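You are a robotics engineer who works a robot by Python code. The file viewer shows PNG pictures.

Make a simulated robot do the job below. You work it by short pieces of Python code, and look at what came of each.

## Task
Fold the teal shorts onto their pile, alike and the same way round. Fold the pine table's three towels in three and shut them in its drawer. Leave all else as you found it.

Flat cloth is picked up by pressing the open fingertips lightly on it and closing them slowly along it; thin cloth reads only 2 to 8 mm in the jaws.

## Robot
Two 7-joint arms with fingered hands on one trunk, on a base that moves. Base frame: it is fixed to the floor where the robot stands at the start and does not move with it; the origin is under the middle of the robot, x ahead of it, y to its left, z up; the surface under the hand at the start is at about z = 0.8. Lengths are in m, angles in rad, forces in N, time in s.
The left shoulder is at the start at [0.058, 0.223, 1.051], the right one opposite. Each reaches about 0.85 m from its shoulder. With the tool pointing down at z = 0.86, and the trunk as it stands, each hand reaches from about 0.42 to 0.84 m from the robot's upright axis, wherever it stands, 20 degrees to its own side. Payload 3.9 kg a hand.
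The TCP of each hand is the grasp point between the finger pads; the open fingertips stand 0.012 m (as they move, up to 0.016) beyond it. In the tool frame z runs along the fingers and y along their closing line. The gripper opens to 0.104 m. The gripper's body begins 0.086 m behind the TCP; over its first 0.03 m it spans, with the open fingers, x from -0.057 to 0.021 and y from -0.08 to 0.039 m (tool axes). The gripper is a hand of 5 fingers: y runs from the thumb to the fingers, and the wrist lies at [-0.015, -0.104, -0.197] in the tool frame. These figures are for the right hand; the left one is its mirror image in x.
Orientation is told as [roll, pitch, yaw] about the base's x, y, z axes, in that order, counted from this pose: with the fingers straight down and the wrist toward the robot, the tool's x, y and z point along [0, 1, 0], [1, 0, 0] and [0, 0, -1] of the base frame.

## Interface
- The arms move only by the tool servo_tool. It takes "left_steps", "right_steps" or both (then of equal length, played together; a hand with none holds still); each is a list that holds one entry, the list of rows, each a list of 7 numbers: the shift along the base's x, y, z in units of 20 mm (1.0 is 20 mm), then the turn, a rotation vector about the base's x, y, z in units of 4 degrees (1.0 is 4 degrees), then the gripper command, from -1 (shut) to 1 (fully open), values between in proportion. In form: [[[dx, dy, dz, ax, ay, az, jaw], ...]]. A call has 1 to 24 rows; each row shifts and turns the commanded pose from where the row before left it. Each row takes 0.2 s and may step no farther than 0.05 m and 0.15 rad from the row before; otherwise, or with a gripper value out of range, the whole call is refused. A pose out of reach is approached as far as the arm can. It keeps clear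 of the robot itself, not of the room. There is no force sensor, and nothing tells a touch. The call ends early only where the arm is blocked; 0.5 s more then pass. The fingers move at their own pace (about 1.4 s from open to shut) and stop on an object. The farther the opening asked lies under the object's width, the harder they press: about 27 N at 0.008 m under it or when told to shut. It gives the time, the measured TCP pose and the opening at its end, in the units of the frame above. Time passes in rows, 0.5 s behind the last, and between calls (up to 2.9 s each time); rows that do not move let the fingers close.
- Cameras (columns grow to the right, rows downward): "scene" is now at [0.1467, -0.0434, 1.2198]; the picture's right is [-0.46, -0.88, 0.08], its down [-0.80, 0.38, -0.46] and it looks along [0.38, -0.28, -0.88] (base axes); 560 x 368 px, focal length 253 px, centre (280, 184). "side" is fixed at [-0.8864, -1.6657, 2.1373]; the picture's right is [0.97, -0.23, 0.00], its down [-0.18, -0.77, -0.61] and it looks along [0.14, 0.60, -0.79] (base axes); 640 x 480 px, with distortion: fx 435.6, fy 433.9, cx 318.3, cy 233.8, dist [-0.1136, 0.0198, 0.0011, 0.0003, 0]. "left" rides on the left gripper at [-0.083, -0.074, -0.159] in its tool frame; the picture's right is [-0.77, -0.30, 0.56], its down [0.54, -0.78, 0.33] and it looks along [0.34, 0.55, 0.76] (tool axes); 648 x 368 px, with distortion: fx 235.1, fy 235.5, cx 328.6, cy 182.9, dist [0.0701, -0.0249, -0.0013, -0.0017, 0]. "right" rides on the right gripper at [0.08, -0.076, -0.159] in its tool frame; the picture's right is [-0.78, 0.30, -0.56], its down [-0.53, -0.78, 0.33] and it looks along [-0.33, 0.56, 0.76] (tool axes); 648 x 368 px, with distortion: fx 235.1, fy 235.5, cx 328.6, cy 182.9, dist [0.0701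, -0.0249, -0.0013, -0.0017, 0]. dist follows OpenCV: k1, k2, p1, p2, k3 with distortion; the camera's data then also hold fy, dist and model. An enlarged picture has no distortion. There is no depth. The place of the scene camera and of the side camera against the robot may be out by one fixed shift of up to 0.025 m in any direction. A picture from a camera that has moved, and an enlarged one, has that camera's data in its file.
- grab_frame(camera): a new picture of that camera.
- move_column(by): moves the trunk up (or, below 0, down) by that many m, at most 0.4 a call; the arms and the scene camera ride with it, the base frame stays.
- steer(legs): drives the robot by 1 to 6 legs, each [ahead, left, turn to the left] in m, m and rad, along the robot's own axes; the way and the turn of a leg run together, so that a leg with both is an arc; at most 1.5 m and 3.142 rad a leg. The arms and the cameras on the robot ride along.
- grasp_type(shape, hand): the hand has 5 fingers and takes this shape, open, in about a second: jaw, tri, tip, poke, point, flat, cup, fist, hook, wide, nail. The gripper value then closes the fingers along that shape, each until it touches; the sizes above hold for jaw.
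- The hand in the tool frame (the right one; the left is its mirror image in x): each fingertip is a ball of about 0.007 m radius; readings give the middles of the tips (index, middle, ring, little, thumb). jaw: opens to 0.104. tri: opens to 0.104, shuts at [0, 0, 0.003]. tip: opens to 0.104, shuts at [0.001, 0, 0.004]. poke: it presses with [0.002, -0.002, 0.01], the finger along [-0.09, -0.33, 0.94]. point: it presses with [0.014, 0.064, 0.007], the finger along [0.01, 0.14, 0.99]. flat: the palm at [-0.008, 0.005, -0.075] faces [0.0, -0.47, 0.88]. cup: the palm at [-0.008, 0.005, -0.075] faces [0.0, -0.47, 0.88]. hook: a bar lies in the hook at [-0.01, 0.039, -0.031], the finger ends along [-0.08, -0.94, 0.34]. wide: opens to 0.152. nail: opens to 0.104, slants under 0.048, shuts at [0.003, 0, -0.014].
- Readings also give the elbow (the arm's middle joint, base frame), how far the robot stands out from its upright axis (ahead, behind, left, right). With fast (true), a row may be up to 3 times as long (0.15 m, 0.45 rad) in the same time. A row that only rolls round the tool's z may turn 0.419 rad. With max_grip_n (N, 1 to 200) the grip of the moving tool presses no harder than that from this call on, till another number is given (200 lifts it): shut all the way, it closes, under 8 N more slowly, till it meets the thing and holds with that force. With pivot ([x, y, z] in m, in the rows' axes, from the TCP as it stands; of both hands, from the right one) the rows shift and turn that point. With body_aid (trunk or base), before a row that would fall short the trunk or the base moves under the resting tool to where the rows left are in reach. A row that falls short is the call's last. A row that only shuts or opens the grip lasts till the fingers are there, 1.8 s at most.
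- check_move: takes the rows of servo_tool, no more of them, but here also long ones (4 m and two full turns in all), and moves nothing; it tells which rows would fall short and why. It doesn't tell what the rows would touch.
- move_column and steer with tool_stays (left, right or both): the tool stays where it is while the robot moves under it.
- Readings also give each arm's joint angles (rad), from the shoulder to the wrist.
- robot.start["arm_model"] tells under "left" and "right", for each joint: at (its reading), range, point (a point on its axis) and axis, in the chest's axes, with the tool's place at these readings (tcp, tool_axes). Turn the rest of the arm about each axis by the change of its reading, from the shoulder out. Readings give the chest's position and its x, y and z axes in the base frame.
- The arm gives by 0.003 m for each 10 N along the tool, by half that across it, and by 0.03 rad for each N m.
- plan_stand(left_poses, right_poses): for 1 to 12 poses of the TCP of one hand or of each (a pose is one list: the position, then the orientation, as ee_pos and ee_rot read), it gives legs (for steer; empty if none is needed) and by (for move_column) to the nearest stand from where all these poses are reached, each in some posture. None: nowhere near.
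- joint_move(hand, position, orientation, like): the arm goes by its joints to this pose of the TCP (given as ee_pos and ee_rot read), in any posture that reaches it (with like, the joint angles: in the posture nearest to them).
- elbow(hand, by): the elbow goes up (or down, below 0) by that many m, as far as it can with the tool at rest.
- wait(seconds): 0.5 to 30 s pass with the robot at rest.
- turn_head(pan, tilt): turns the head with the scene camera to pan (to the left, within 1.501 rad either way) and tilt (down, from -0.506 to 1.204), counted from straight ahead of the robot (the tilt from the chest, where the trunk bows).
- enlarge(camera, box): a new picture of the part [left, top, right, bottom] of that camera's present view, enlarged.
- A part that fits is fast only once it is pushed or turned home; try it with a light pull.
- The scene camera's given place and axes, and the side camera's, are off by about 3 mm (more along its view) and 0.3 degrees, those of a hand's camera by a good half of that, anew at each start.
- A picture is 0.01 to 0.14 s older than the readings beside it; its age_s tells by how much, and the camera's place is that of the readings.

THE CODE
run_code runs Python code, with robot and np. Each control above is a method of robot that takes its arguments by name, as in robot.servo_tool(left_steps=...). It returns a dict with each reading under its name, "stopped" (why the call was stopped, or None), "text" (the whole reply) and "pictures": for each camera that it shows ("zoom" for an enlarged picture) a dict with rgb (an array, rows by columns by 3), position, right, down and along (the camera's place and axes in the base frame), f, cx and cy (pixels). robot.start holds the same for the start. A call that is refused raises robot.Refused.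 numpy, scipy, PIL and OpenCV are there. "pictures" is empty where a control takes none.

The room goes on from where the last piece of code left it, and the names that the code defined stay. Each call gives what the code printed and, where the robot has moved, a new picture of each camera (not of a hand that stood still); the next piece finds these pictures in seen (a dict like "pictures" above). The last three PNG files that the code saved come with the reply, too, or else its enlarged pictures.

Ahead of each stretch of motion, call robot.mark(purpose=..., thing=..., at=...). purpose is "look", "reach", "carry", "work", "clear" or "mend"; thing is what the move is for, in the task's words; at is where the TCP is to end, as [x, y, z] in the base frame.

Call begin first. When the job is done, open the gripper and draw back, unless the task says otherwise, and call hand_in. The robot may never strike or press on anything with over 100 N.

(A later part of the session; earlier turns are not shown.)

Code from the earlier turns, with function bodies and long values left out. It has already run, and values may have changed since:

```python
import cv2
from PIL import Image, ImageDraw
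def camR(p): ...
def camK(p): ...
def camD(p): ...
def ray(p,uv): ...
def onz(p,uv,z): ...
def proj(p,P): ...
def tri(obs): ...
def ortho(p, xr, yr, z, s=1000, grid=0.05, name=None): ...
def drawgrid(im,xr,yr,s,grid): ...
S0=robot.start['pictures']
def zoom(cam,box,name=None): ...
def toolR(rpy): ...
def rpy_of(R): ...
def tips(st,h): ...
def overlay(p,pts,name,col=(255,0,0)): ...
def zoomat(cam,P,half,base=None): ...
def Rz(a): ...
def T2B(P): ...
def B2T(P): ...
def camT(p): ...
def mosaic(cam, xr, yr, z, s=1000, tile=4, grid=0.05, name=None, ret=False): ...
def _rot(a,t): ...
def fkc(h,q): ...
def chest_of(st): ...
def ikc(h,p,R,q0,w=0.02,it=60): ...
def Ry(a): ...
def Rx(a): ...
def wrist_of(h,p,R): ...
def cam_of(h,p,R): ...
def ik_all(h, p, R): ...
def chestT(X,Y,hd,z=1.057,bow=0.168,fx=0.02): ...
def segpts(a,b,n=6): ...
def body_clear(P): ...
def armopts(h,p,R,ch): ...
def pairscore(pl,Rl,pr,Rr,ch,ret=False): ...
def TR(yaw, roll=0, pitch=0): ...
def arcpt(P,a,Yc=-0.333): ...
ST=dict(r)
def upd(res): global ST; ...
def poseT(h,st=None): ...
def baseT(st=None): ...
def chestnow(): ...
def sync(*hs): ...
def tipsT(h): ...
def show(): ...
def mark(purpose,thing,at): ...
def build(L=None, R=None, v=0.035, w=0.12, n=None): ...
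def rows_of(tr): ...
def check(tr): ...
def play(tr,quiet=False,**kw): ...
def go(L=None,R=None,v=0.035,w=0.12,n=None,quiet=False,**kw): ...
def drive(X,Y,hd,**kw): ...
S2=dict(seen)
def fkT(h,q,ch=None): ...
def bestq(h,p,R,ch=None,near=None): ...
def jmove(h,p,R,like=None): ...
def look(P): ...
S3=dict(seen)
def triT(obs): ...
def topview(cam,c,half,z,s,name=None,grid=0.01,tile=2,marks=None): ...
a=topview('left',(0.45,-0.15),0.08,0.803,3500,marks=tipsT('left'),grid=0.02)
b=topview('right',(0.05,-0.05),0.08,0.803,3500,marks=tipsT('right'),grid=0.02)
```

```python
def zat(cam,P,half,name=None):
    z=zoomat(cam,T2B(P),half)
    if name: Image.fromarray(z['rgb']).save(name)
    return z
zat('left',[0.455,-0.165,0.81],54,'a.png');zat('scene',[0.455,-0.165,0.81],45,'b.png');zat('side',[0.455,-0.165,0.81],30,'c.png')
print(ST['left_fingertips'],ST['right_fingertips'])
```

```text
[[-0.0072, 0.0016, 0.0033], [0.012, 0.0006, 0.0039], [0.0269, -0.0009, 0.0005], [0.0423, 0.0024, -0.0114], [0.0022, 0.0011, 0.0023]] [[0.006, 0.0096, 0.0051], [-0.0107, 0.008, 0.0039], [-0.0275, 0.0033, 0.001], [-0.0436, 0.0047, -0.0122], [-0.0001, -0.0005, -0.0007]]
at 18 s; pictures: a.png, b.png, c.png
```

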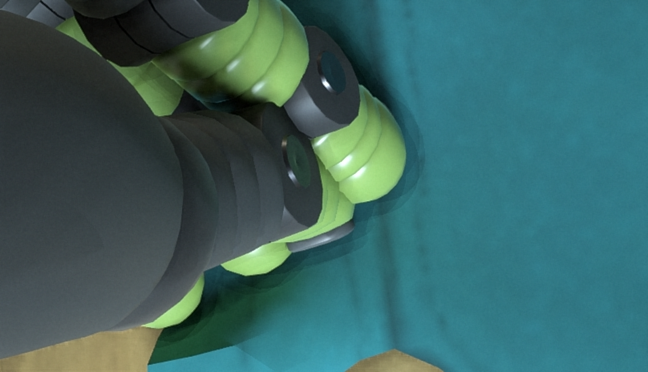

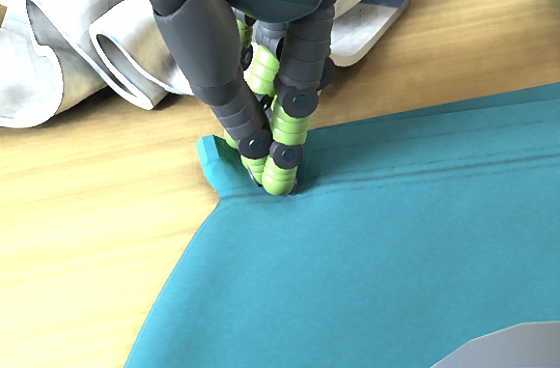

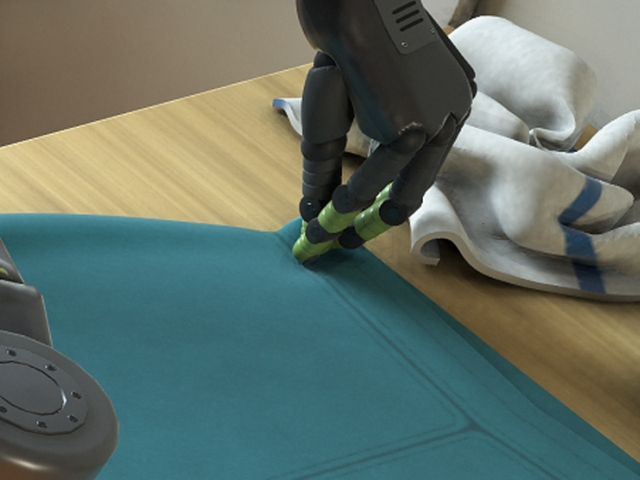

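```python
mark('mend','teal shorts, left waist corner',[0.450,-0.185,0.811])
go(L=[([0.455,-0.165,0.832],None,0.02),([0.449,-0.174,0.828],TR(-85),0.06),([0.449,-0.176,0.811],)],v=[0.012,0.012,0.007])
print(tipsT('left'))
zat('left',[0.455,-0.175,0.81],70,'a.png')
go(L=[([0.450,-0.186,0.811],None,0.0)],n=12,quiet=True)
go(L=[(None,)],n=1)
print(ST['left_fingertips'])
zat('left',[0.455,-0.175,0.81],70,'b.png');zat('scene',[0.455,-0.175,0.81],45,'c.png');
```

```text
left [ 0.4503 -0.1743  0.8137] [  0.   -0.6 -85.1] w 0.058 err [0.0013 0.0017 0.0027] q [1.391, 0.408, -0.653, 0.735, 1.269, -1.356, -0.88] elb [0.2  0.09 0.96]
right [ 0.042  -0.0499  0.8133] [ 0.1 -0.2 87. ] w 0.0019 err [0.     0.0011 0.0033] q [1.557, 0.138, -1.529, 1.901, 1.611, -1.026, -0.344] elb [-0.07 -0.43  0.99]
base -0.274 -0.026 -30.3 chest [-0.256 -0.037  1.057] bow 0.169 t 19.9 stopped None
[[ 0.4476 -0.2111  0.81  ]
 [ 0.4645 -0.2089  0.8113]
 [ 0.4814 -0.209   0.814 ]
 [ 0.4951 -0.2096  0.826 ]
 [ 0.4466 -0.1363  0.8106]]
left [ 0.4499 -0.1843  0.8141] [  0.   -0.5 -85.2] w 0.0058 err [-0.0001  0.0017  0.0031] q [1.408, 0.38, -0.658, 0.693, 1.26, -1.347, -0.888] elb [0.2  0.08 0.97]
right [ 0.042  -0.0501  0.8133] [ 0.1 -0.2 87. ] w 0.0019 err [-0.      0.0009  0.0033] q [1.557, 0.138, -1.529, 1.899, 1.613, -1.026, -0.346] elb [-0.07 -0.43  0.99]
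base -0.274 -0.026 -30.3 chest [-0.256 -0.037  1.057] bow 0.168 t 25.0 stopped None
[[-0.0011, 0.0115, 0.0042], [0.0112, 0.0093, 0.0029], [0.0282, 0.0044, 0.0004], [0.0425, 0.0067, -0.0116], [-0.0002, -0.0055, 0.0001]]
at 25 s; pictures: scene, left, side, a.png, b.png, c.png
```

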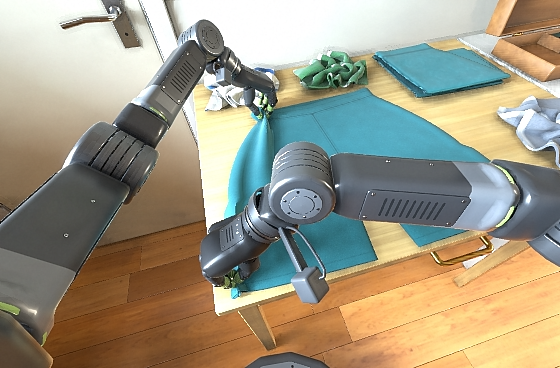

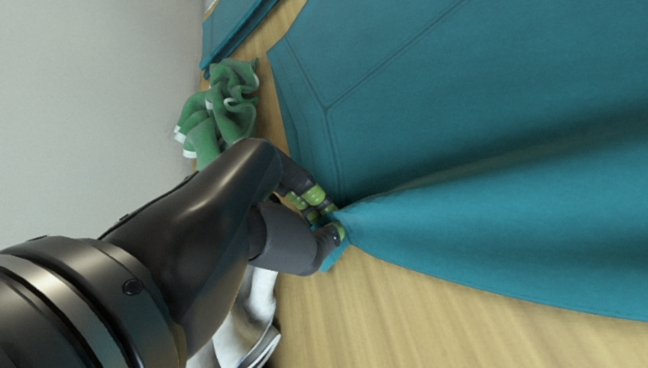

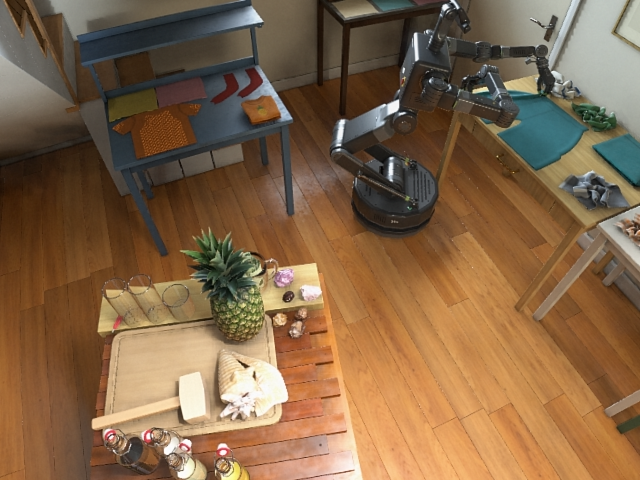

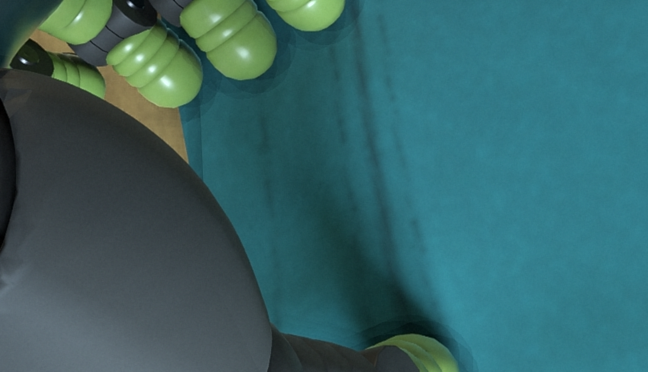

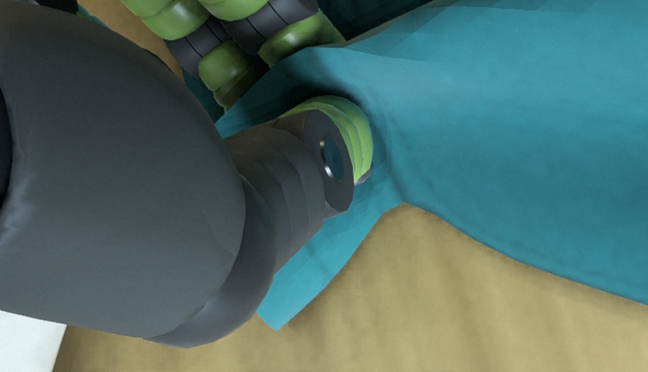

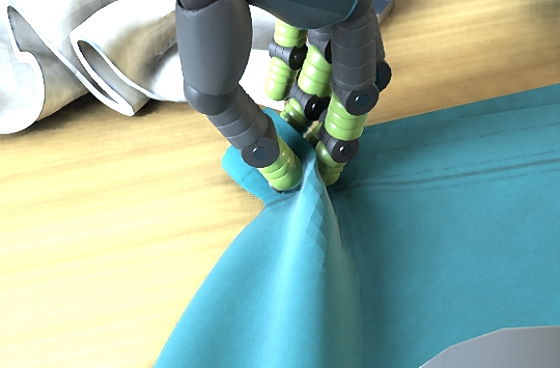

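```python
tr=build(L=[([0.45,-0.195,0.84],),([0.45,-0.245,0.893],TR(-72))],
         R=[([0.044,-0.075,0.88],),([0.046,-0.20,1.02],TR(88))],v=0.02)
c=check(tr)
if 'fall short' not in c['text']:
    mark('work','teal shorts, left half',[0.046,-0.20,1.02]);play(tr)
    zoom('side',[450,50,600,180],'a.png');
```

```text
check: every row is in reach
left fingertips at the last pose, as now bent (base frame): [[0.745, -0.073, 0.89], [0.755, -0.067, 0.891], [0.768, -0.054, 0.893], [0.782, -0.049, 0.906], [0.738, -0.059, 0.894]]
right fingertips at the last pose, as now bent (base frame): [[0.328, -0.083, 1.014], [0.346, -0.083, 1.016], [0.363, -0.086, 1.018], [0.377, -0.082, 1.031], [0.336, -0.093, 1.019]]
left [ 0.4501 -0.244   0.8935] [ -0.1  -0.3 -72.1] w 0.0045 err [0.0001 0.001  0.0005] q [1.573, 0.283, -0.749, 0.667, 1.159, -1.312, -0.525] elb [0.2  0.05 1.01]
right [ 0.0457 -0.2006  1.0195] [ 0.2  0.  87.9] w 0.0016 err [-0.0003 -0.0006 -0.0005] q [1.831, 0.422, -1.145, 1.777, 2.138, -1.47, -0.581] elb [-0.13 -0.5   1.09]
base -0.274 -0.026 -30.3 chest [-0.255 -0.038  1.058] bow 0.169 t 29.3 stopped None
at 29 s; pictures: scene, right, left, side, a.png
```

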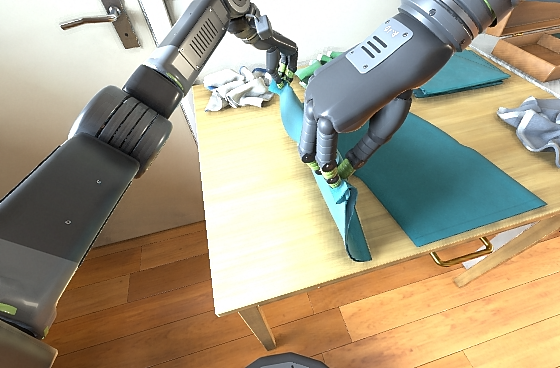

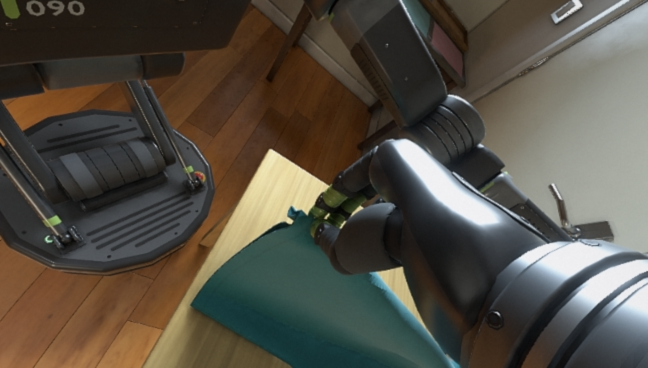

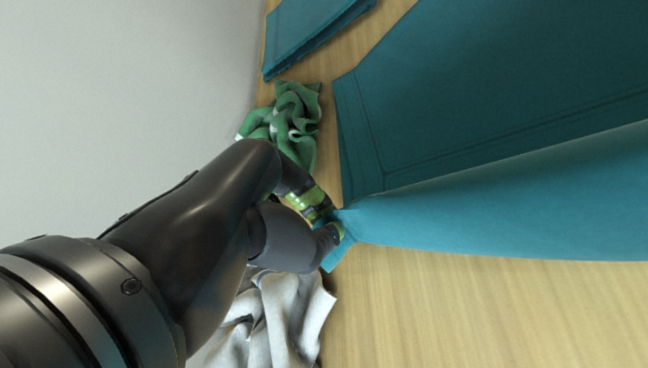

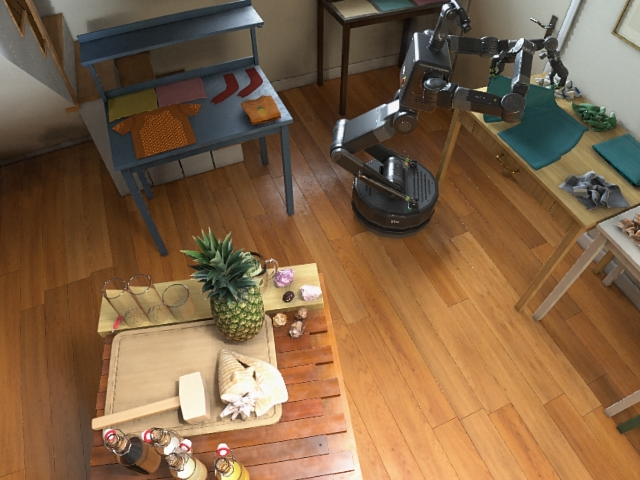

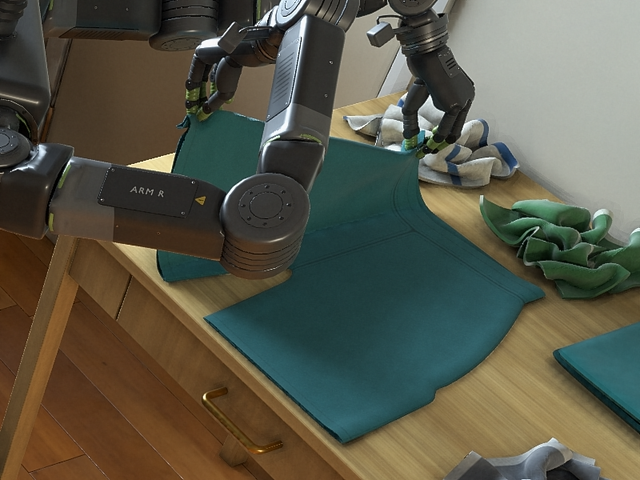

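```python
mark('work','teal shorts, left half',[0.046,-0.46,1.02])
drive(-0.274,-0.181,-30.3)
drive(-0.270,-0.285,-30.3,tool_stays='left')
zoom('side',[470,60,620,190],'a.png');
```

```text
left [ 0.4503 -0.3985  0.8936] [ -0.1  -0.3 -72.1] w 0.0045 err [0. 0. 0.] q [1.571, 0.284, -0.749, 0.674, 1.159, -1.312, -0.522] elb [ 0.2  -0.11  1.01]
right [ 0.0465 -0.3551  1.0194] [ 0.2  0.  87.9] w 0.0016 err [0. 0. 0.] q [1.831, 0.422, -1.145, 1.777, 2.138, -1.47, -0.581] elb [-0.13 -0.66  1.09]
base -0.273 -0.18 -30.4 chest [-0.255 -0.192  1.058] bow 0.168 t 31.4 stopped None
left [ 0.4499 -0.3975  0.8931] [ -0.2  -0.3 -71.9] w 0.0045 err [0. 0. 0.] q [1.408, 0.567, -0.663, 1.056, 1.227, -1.429, -0.473] elb [ 0.21 -0.12  0.98]
right [ 0.0507 -0.459   1.0194] [ 0.2  0.  88. ] w 0.0016 err [0. 0. 0.] q [1.829, 0.422, -1.145, 1.777, 2.136, -1.47, -0.581] elb [-0.13 -0.76  1.09]
base -0.272 -0.288 -30.2 chest [-0.251 -0.297  1.058] bow 0.168 t 34.4 stopped None
at 35 s; pictures: scene, right, left, side, a.png
```

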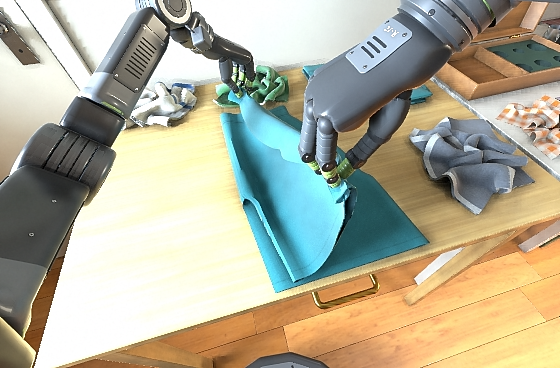

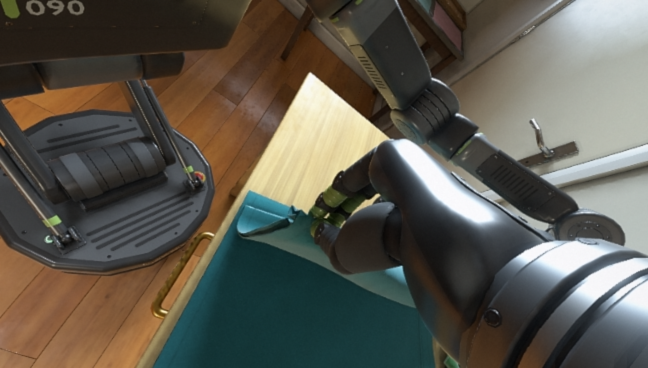

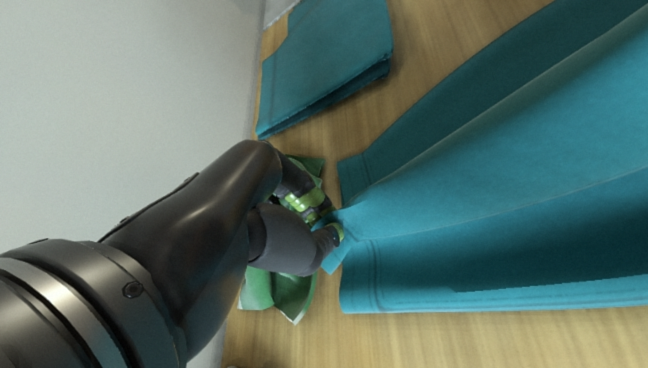

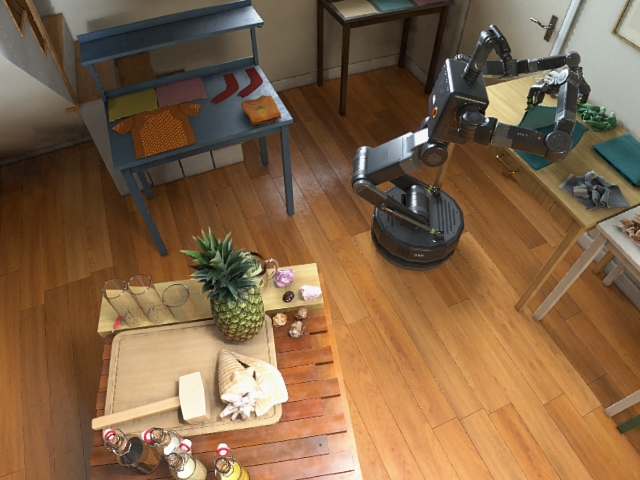

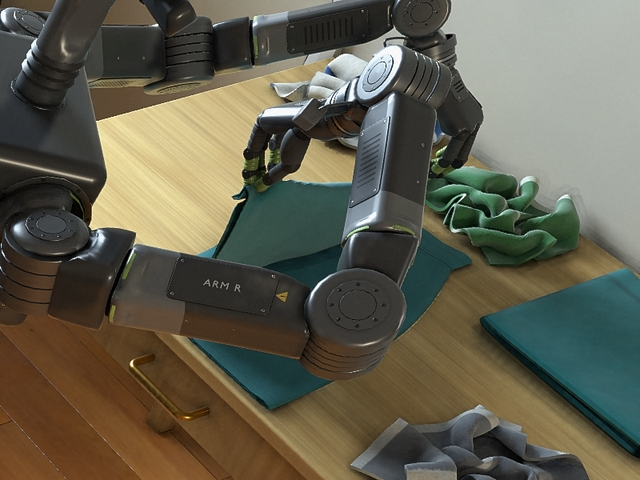

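```python
mosaic('scene',(-0.05,0.58),(-0.75,-0.2),0.805,s=1400,name='a.png',tile=3)
zoom('scene',[200,90,440,310],'b.png');
zoom('right',[190,150,370,290],'c.png');
```

```text
at 35 s; pictures: a.png, b.png, c.png
```

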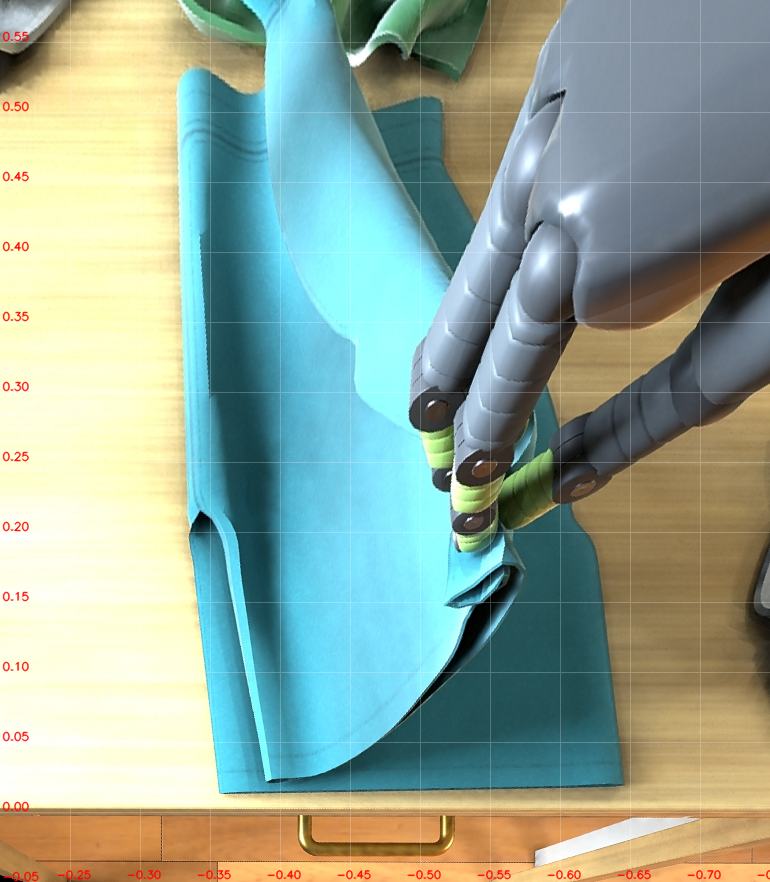

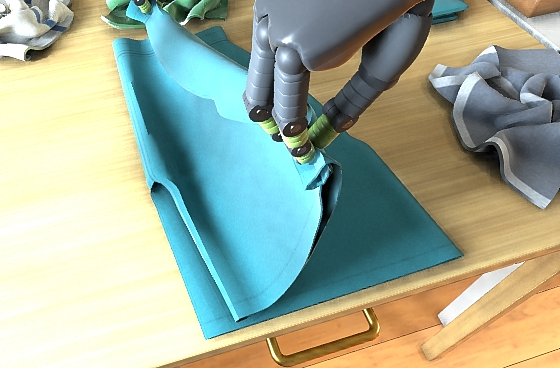

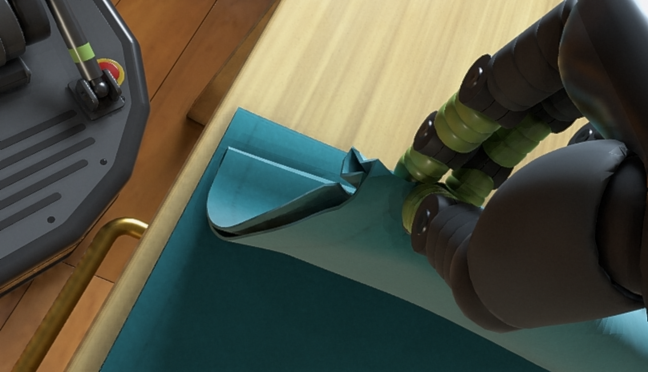

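```python
tr=build(L=[([0.452,-0.425,0.865],),([0.452,-0.450,0.830],TR(-75))],
         R=[([0.042,-0.535,0.91],),([0.040,-0.597,0.830],TR(92))],v=0.02)
c=check(tr)
if 'fall short' not in c['text']:
    mark('work','teal shorts, left half',[0.04,-0.597,0.83]);play(tr)
    mosaic('scene',(-0.05,0.58),(-0.75,-0.2),0.81,s=1400,name='a.png',tile=3)
    zoom('scene',[200,70,450,310],'b.png');
```

```text
check: every row is in reach
left fingertips at the last pose, as now bent (base frame): [[0.784, -0.278, 0.826], [0.794, -0.27, 0.827], [0.807, -0.258, 0.83], [0.821, -0.254, 0.842], [0.777, -0.262, 0.829]]
right fingertips at the last pose, as now bent (base frame): [[0.392, -0.475, 0.825], [0.409, -0.474, 0.826], [0.427, -0.476, 0.829], [0.44, -0.471, 0.842], [0.4, -0.485, 0.83]]
left [ 0.451  -0.451   0.8299] [ -0.1   0.2 -74.9] w 0.0043 err [-0.001  -0.001  -0.0001] q [1.381, 0.422, -0.698, 0.869, 1.187, -1.306, -0.588] elb [ 0.2  -0.16  0.96]
right [ 0.0398 -0.5978  0.8301] [ 0.   0.  92.1] w 0.0016 err [-0.0002 -0.0008  0.0001] q [1.445, 0.738, -1.244, 1.758, 1.967, -1.463, -1.148] elb [-0.22 -0.81  0.98]
base -0.271 -0.287 -30.2 chest [-0.252 -0.298  1.058] bow 0.168 t 38.1 stopped None
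at 38 s; pictures: scene, right, left, side, a.png, b.png
```

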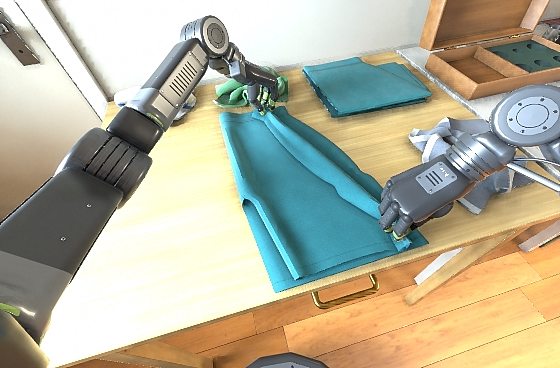

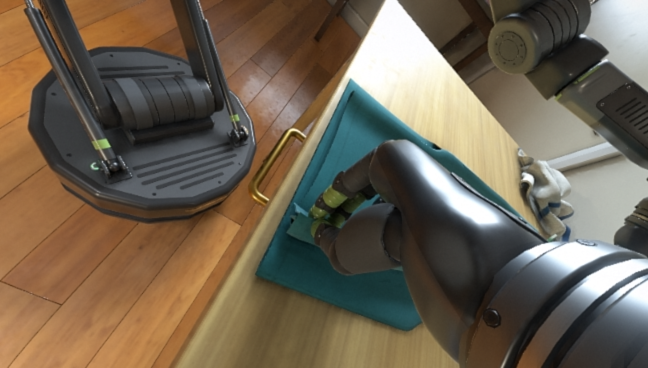

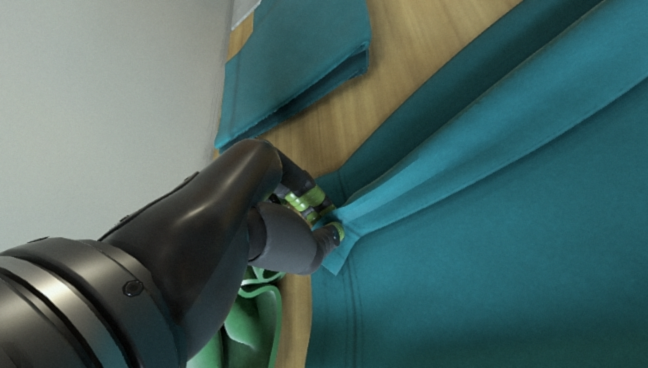

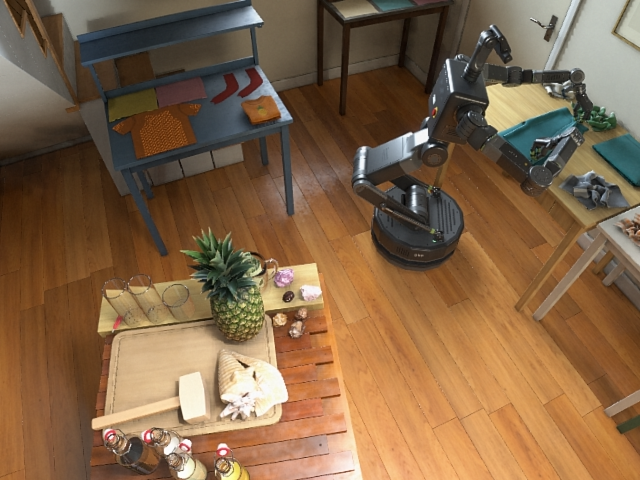

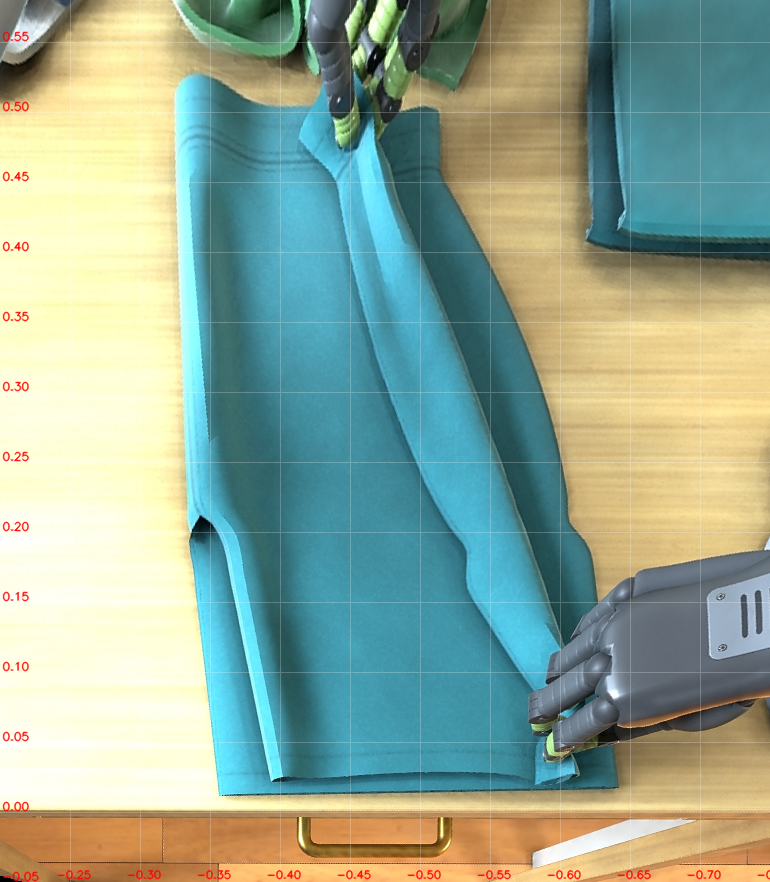

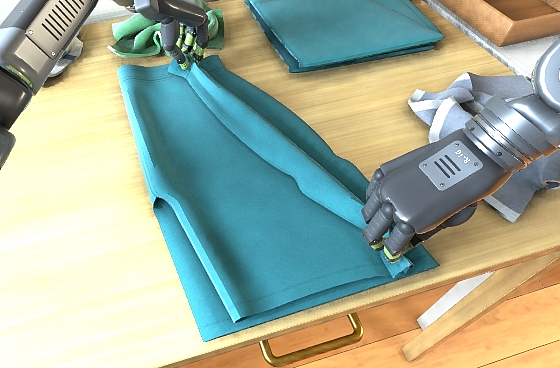

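```python
tr=build(L=[([0.451,-0.385,0.885],),([0.45,-0.305,0.925],TR(-78))],
         R=[([0.042,-0.48,0.96],),([0.040,-0.335,1.058],TR(88))],v=0.028)
c=check(tr)
if 'fall short' not in c['text']:
    mark('mend','teal shorts, left half',[0.04,-0.335,1.058]);play(tr)
    zoom('scene',[170,70,420,310],'a.png');zoom('side',[470,60,620,190],'b.png');
```

```text
check: every row is in reach
left fingertips at the last pose, as now bent (base frame): [[0.755, -0.136, 0.921], [0.766, -0.128, 0.922], [0.779, -0.117, 0.925], [0.794, -0.114, 0.937], [0.75, -0.121, 0.924]]
right fingertips at the last pose, as now bent (base frame): [[0.346, -0.217, 1.053], [0.363, -0.216, 1.054], [0.381, -0.22, 1.057], [0.395, -0.216, 1.07], [0.354, -0.227, 1.058]]
left [ 0.4496 -0.3053  0.9255] [ -0.2  -0.1 -77.8] w 0.0043 err [-0.0004 -0.0003  0.0005] q [1.403, 0.728, -0.565, 1.101, 1.353, -1.59, -0.646] elb [ 0.21 -0.06  0.98]
right [ 0.0407 -0.3358  1.0576] [-0.1  0.1 88.1] w 0.0016 err [ 0.0007 -0.0008 -0.0004] q [1.97, 0.138, -1.15, 1.74, 2.105, -1.351, -0.33] elb [-0.07 -0.69  1.14]
base -0.271 -0.287 -30.2 chest [-0.251 -0.296  1.058] bow 0.168 t 41.3 stopped None
at 42 s; pictures: scene, right, left, side, a.png, b.png
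```

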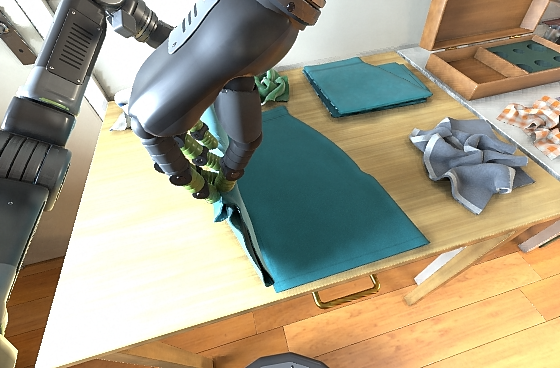

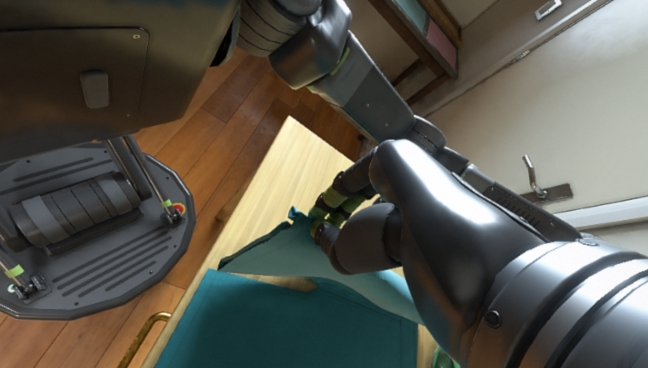

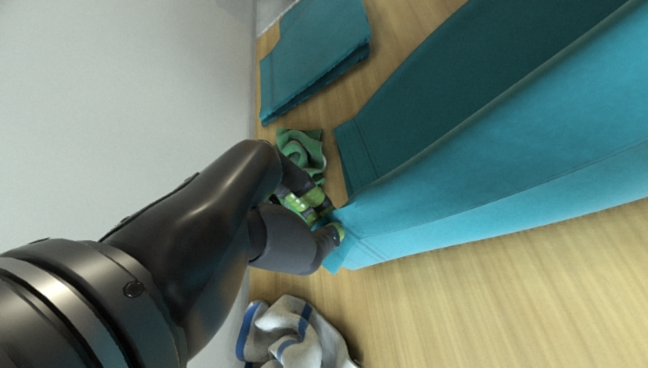

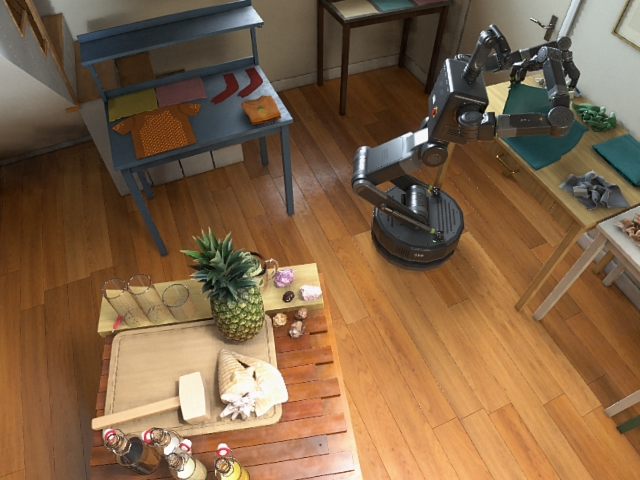

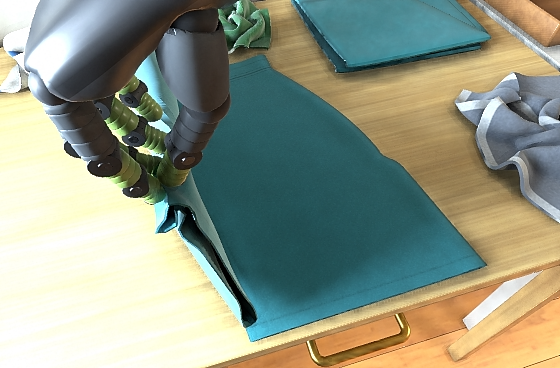

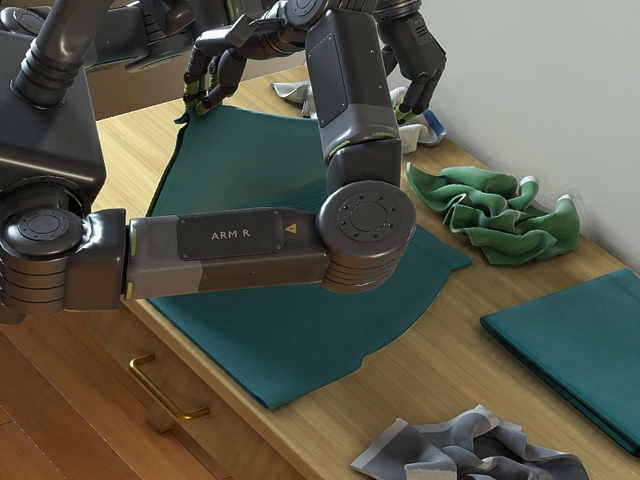

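```python
tr=build(L=[([0.451,-0.343,0.913],),([0.452,-0.38,0.878],),([0.453,-0.422,0.833],)],
         R=[([0.038,-0.395,1.035],),([0.037,-0.475,0.94],),([0.037,-0.565,0.835],TR(92))],v=0.02)
mark('work','teal shorts, left half',[0.037,-0.565,0.835]);play(tr)
mosaic('scene',(-0.05,0.58),(-0.75,-0.2),0.81,s=1400,name='a.png',tile=3)
zoom('scene',[200,70,450,310],'b.png');
```

```text
left [ 0.452  -0.4225  0.8332] [ -0.   -0.2 -77.9] w 0.0043 err [-0.001  -0.0005  0.0002] q [1.361, 0.485, -0.681, 0.913, 1.243, -1.344, -0.658] elb [ 0.21 -0.14  0.96]
right [ 0.0368 -0.5658  0.834 ] [ 0.2  0.1 92. ] w 0.0 err [-0.0002 -0.0008 -0.001 ] q [1.461, 0.703, -1.267, 1.824, 1.953, -1.415, -1.054] elb [-0.21 -0.81  0.99]
base -0.271 -0.287 -30.2 chest [-0.252 -0.297  1.058] bow 0.168 t 46.3 stopped None
at 46 s; pictures: scene, right, left, side, a.png, b.png
```

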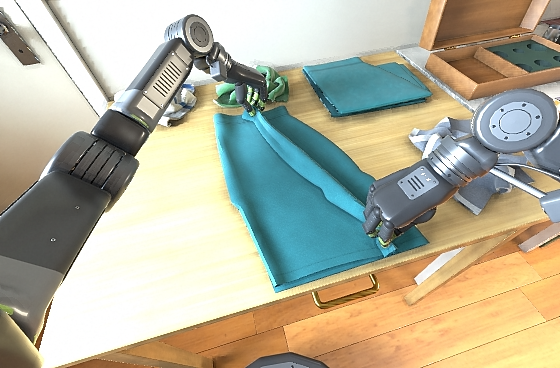

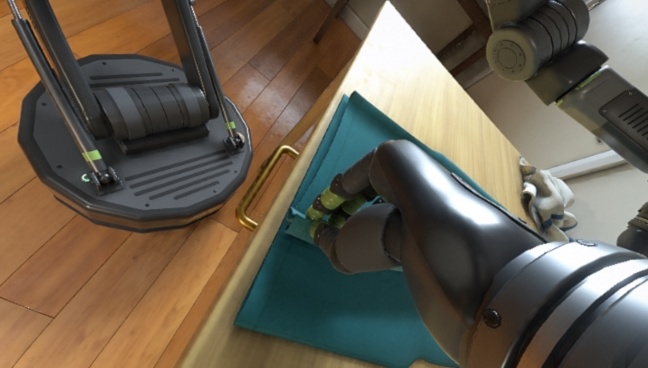

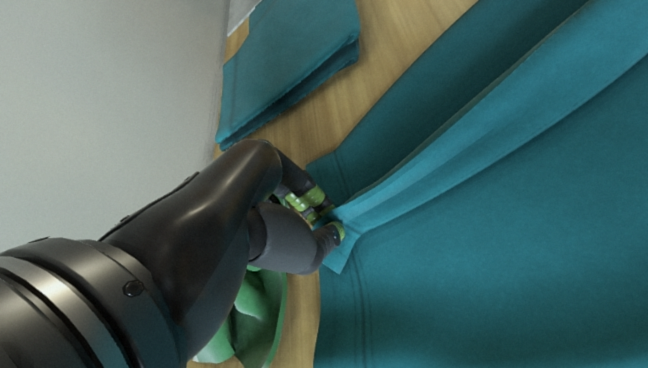

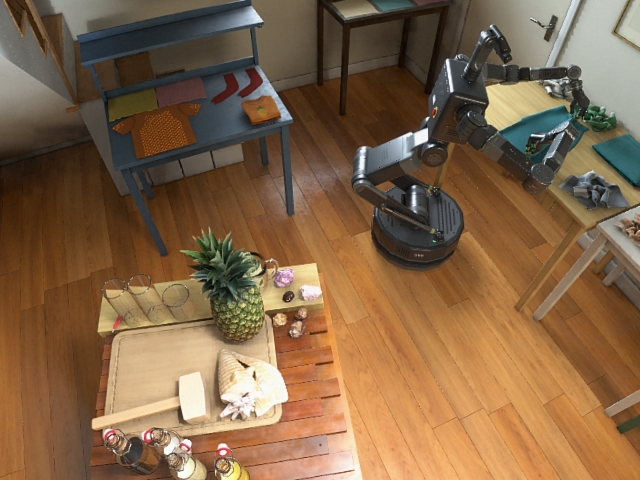

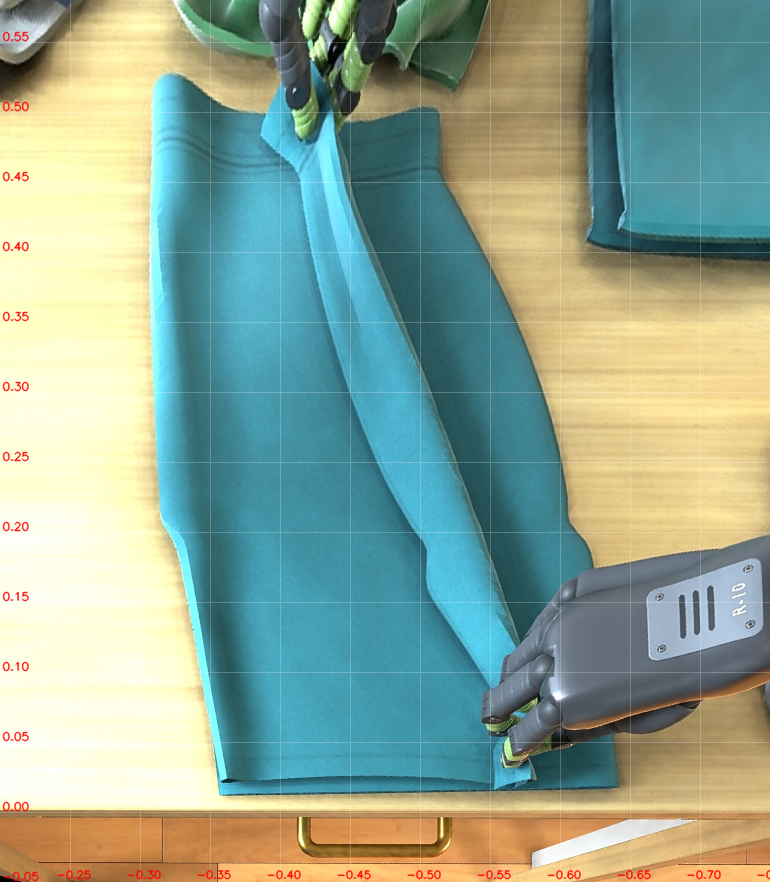

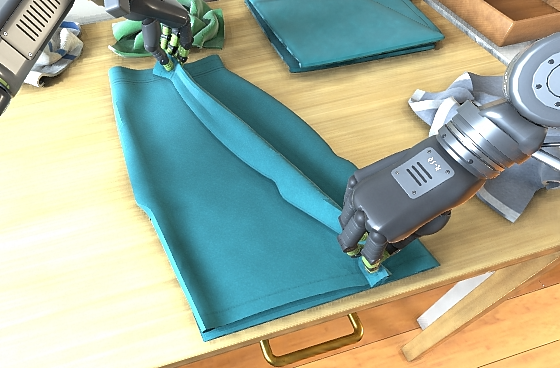

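```python
tr=build(L=[([0.452,-0.468,0.830],None,0.045),([0.43,-0.49,0.89],TR(-70),0.06)],
         R=[([0.040,-0.612,0.830],None,0.045),([0.045,-0.66,0.90],TR(80),0.06)],v=[0.01,0.02])
c=check(tr)
if 'fall short' not in c['text']:
    mark('clear','teal shorts',[0.045,-0.66,0.90]);play(tr)
    mosaic('scene',(-0.05,0.58),(-0.75,-0.2),0.81,s=1400,name='a.png',tile=3)
    zoom('scene',[200,70,450,310],'b.png');
```

```text
check: every row is in reach
left fingertips at the last pose, as now bent (base frame): [[0.77, -0.321, 0.887], [0.78, -0.312, 0.888], [0.791, -0.299, 0.891], [0.805, -0.294, 0.903], [0.762, -0.307, 0.89]]
right fingertips at the last pose, as now bent (base frame): [[0.409, -0.536, 0.895], [0.427, -0.538, 0.896], [0.443, -0.544, 0.899], [0.458, -0.543, 0.912], [0.416, -0.547, 0.9]]
left [ 0.4295 -0.4911  0.8902] [ -0.1   0.1 -70. ] w 0.0598 err [-0.0005 -0.0011  0.0002] q [1.47, 0.368, -0.724, 0.949, 1.108, -1.367, -0.349] elb [ 0.21 -0.18  0.98]
right [ 0.0452 -0.66    0.8995] [-0.  -0.2 80.2] w 0.0595 err [ 0.0002 -0.     -0.0005] q [1.569, 0.833, -1.182, 1.669, 2.054, -1.532, -1.056] elb [-0.25 -0.82  1.02]
base -0.271 -0.287 -30.2 chest [-0.252 -0.298  1.057] bow 0.169 t 49.4 stopped None
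at 49 s; pictures: scene, right, left, side, a.png, b.png
```

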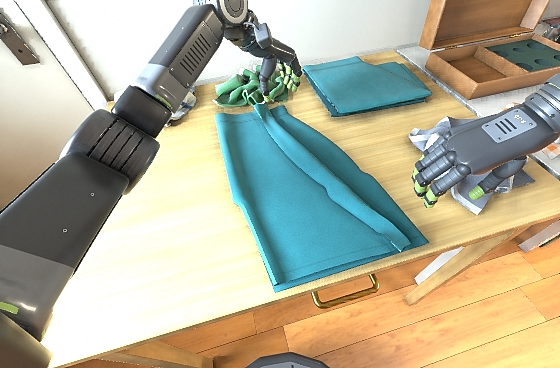

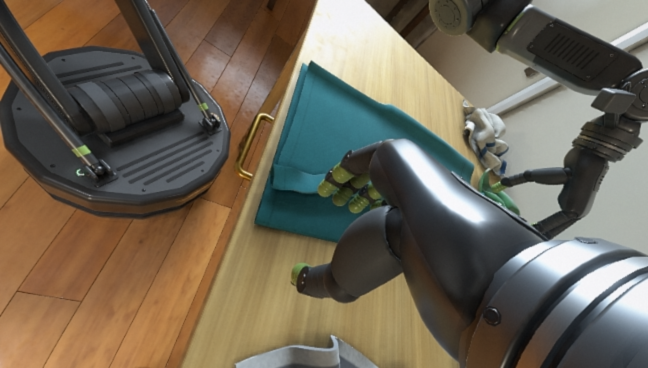

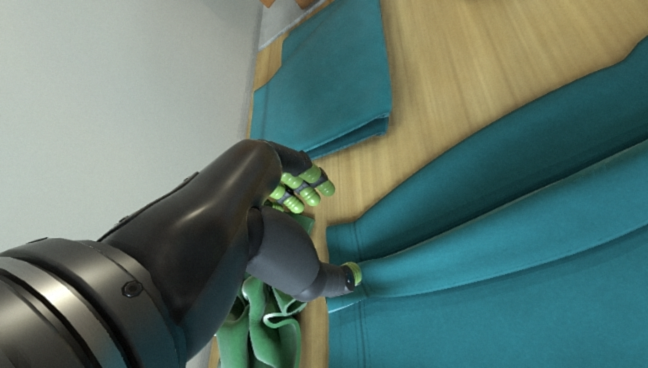

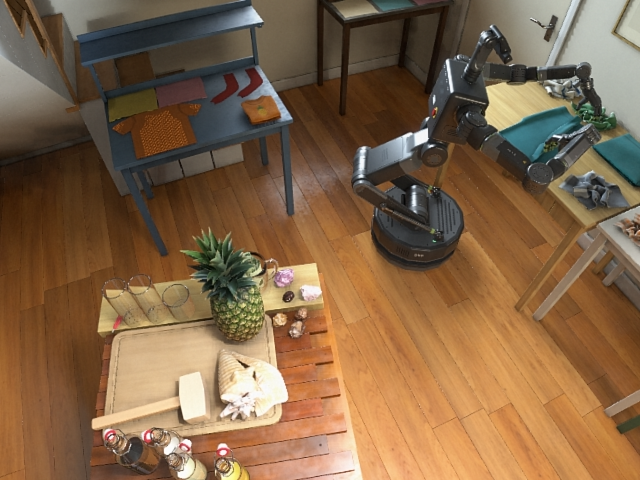

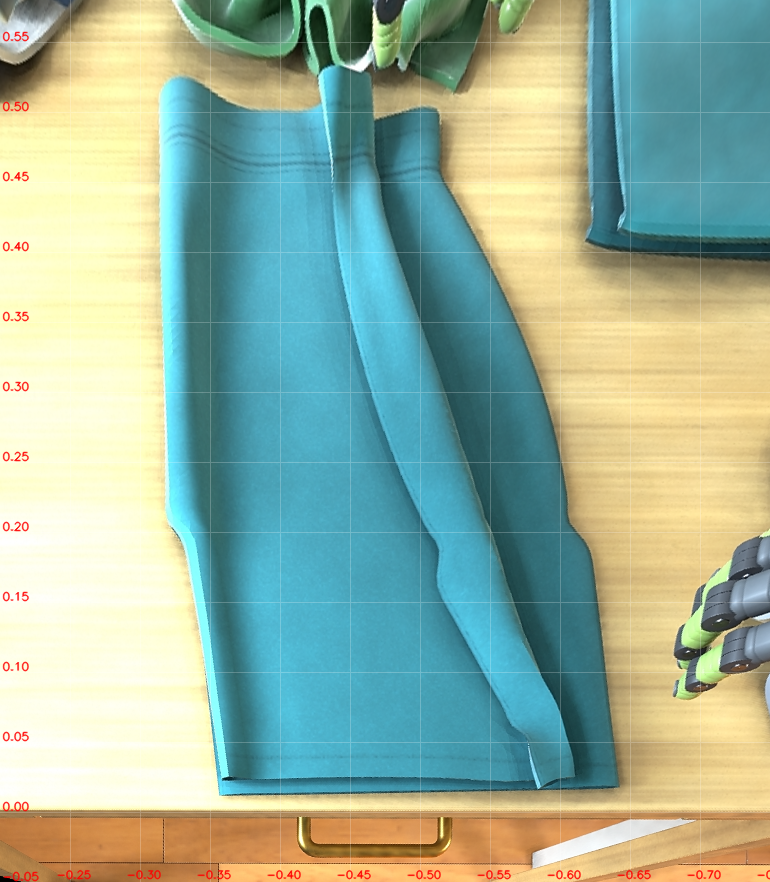

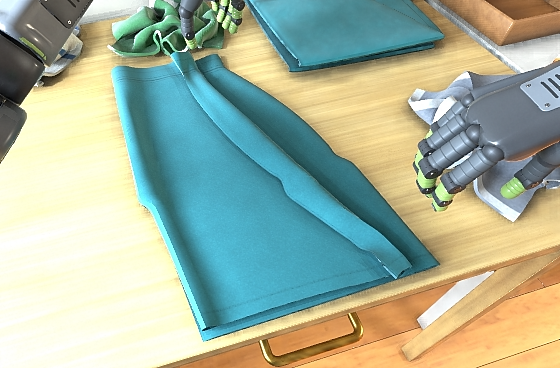

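```python
tr=build(L=[([0.385,-0.405,0.865],TR(-70),0.01),([0.38,-0.40,0.828],None,0.01),([0.415,-0.52,0.829],),([0.41,-0.535,0.885],)],
         R=[([0.135,-0.485,0.875],TR(90),0.01),([0.14,-0.475,0.827],None,0.01),([0.175,-0.615,0.829],),([0.17,-0.65,0.89],)],v=[0.035,0.018,0.015,0.025])
c=check(tr)
print(pairscore(np.array([0.38,-0.40,0.828]),TR(-70),np.array([0.14,-0.475,0.827]),TR(90),chestnow(),True))
if 'fall short' not in c['text']:
    mark('mend','teal shorts, curled outer seam',[0.175,-0.615,0.829]);play(tr)
    mosaic('scene',(-0.05,0.58),(-0.75,-0.2),0.81,s=1400,name='a.png',tile=3)
    zoom('scene',[200,70,450,310],'b.png');
```

```text
check: every row is in reach
left fingertips at the last pose, as now bent (base frame): [[0.767, -0.393, 0.881], [0.781, -0.384, 0.881], [0.796, -0.376, 0.885], [0.809, -0.37, 0.897], [0.734, -0.325, 0.882]]
right fingertips at the last pose, as now bent (base frame): [[0.525, -0.477, 0.886], [0.542, -0.474, 0.886], [0.558, -0.47, 0.89], [0.572, -0.466, 0.903], [0.544, -0.55, 0.887]]
(np.float64(0.41946222959834084), array([ 1.6503,  0.8643, -1.5119,  1.4559,  1.594 , -0.9138, -0.1336]), array([ 1.6318,  0.3238, -1.4984,  1.4859,  2.0046, -1.2331, -1.0263]), array([ 0.208 , -0.034 ,  1.0312]), array([-0.1008, -0.7416,  1.0174]), np.float64(0.12257497857701163))
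left [ 0.4097 -0.5359  0.885 ] [ -0.1   0.1 -70. ] w 0.0092 err [-0.0003 -0.0009 -0.    ] q [1.48, 0.278, -0.752, 0.918, 1.059, -1.335, -0.288] elb [ 0.2  -0.21  0.98]
right [ 0.17   -0.6499  0.8894] [-0.1 -0.3 90.1] w 0.0099 err [ 0.      0.0001 -0.0006] q [1.656, 0.384, -1.248, 1.019, 2.0, -1.686, -1.393] elb [-0.12 -0.76  1.03]
base -0.271 -0.287 -30.2 chest [-0.251 -0.298  1.057] bow 0.17 t 54.6 stopped None
at 55 s; pictures: scene, right, left, side, a.png, b.png
```

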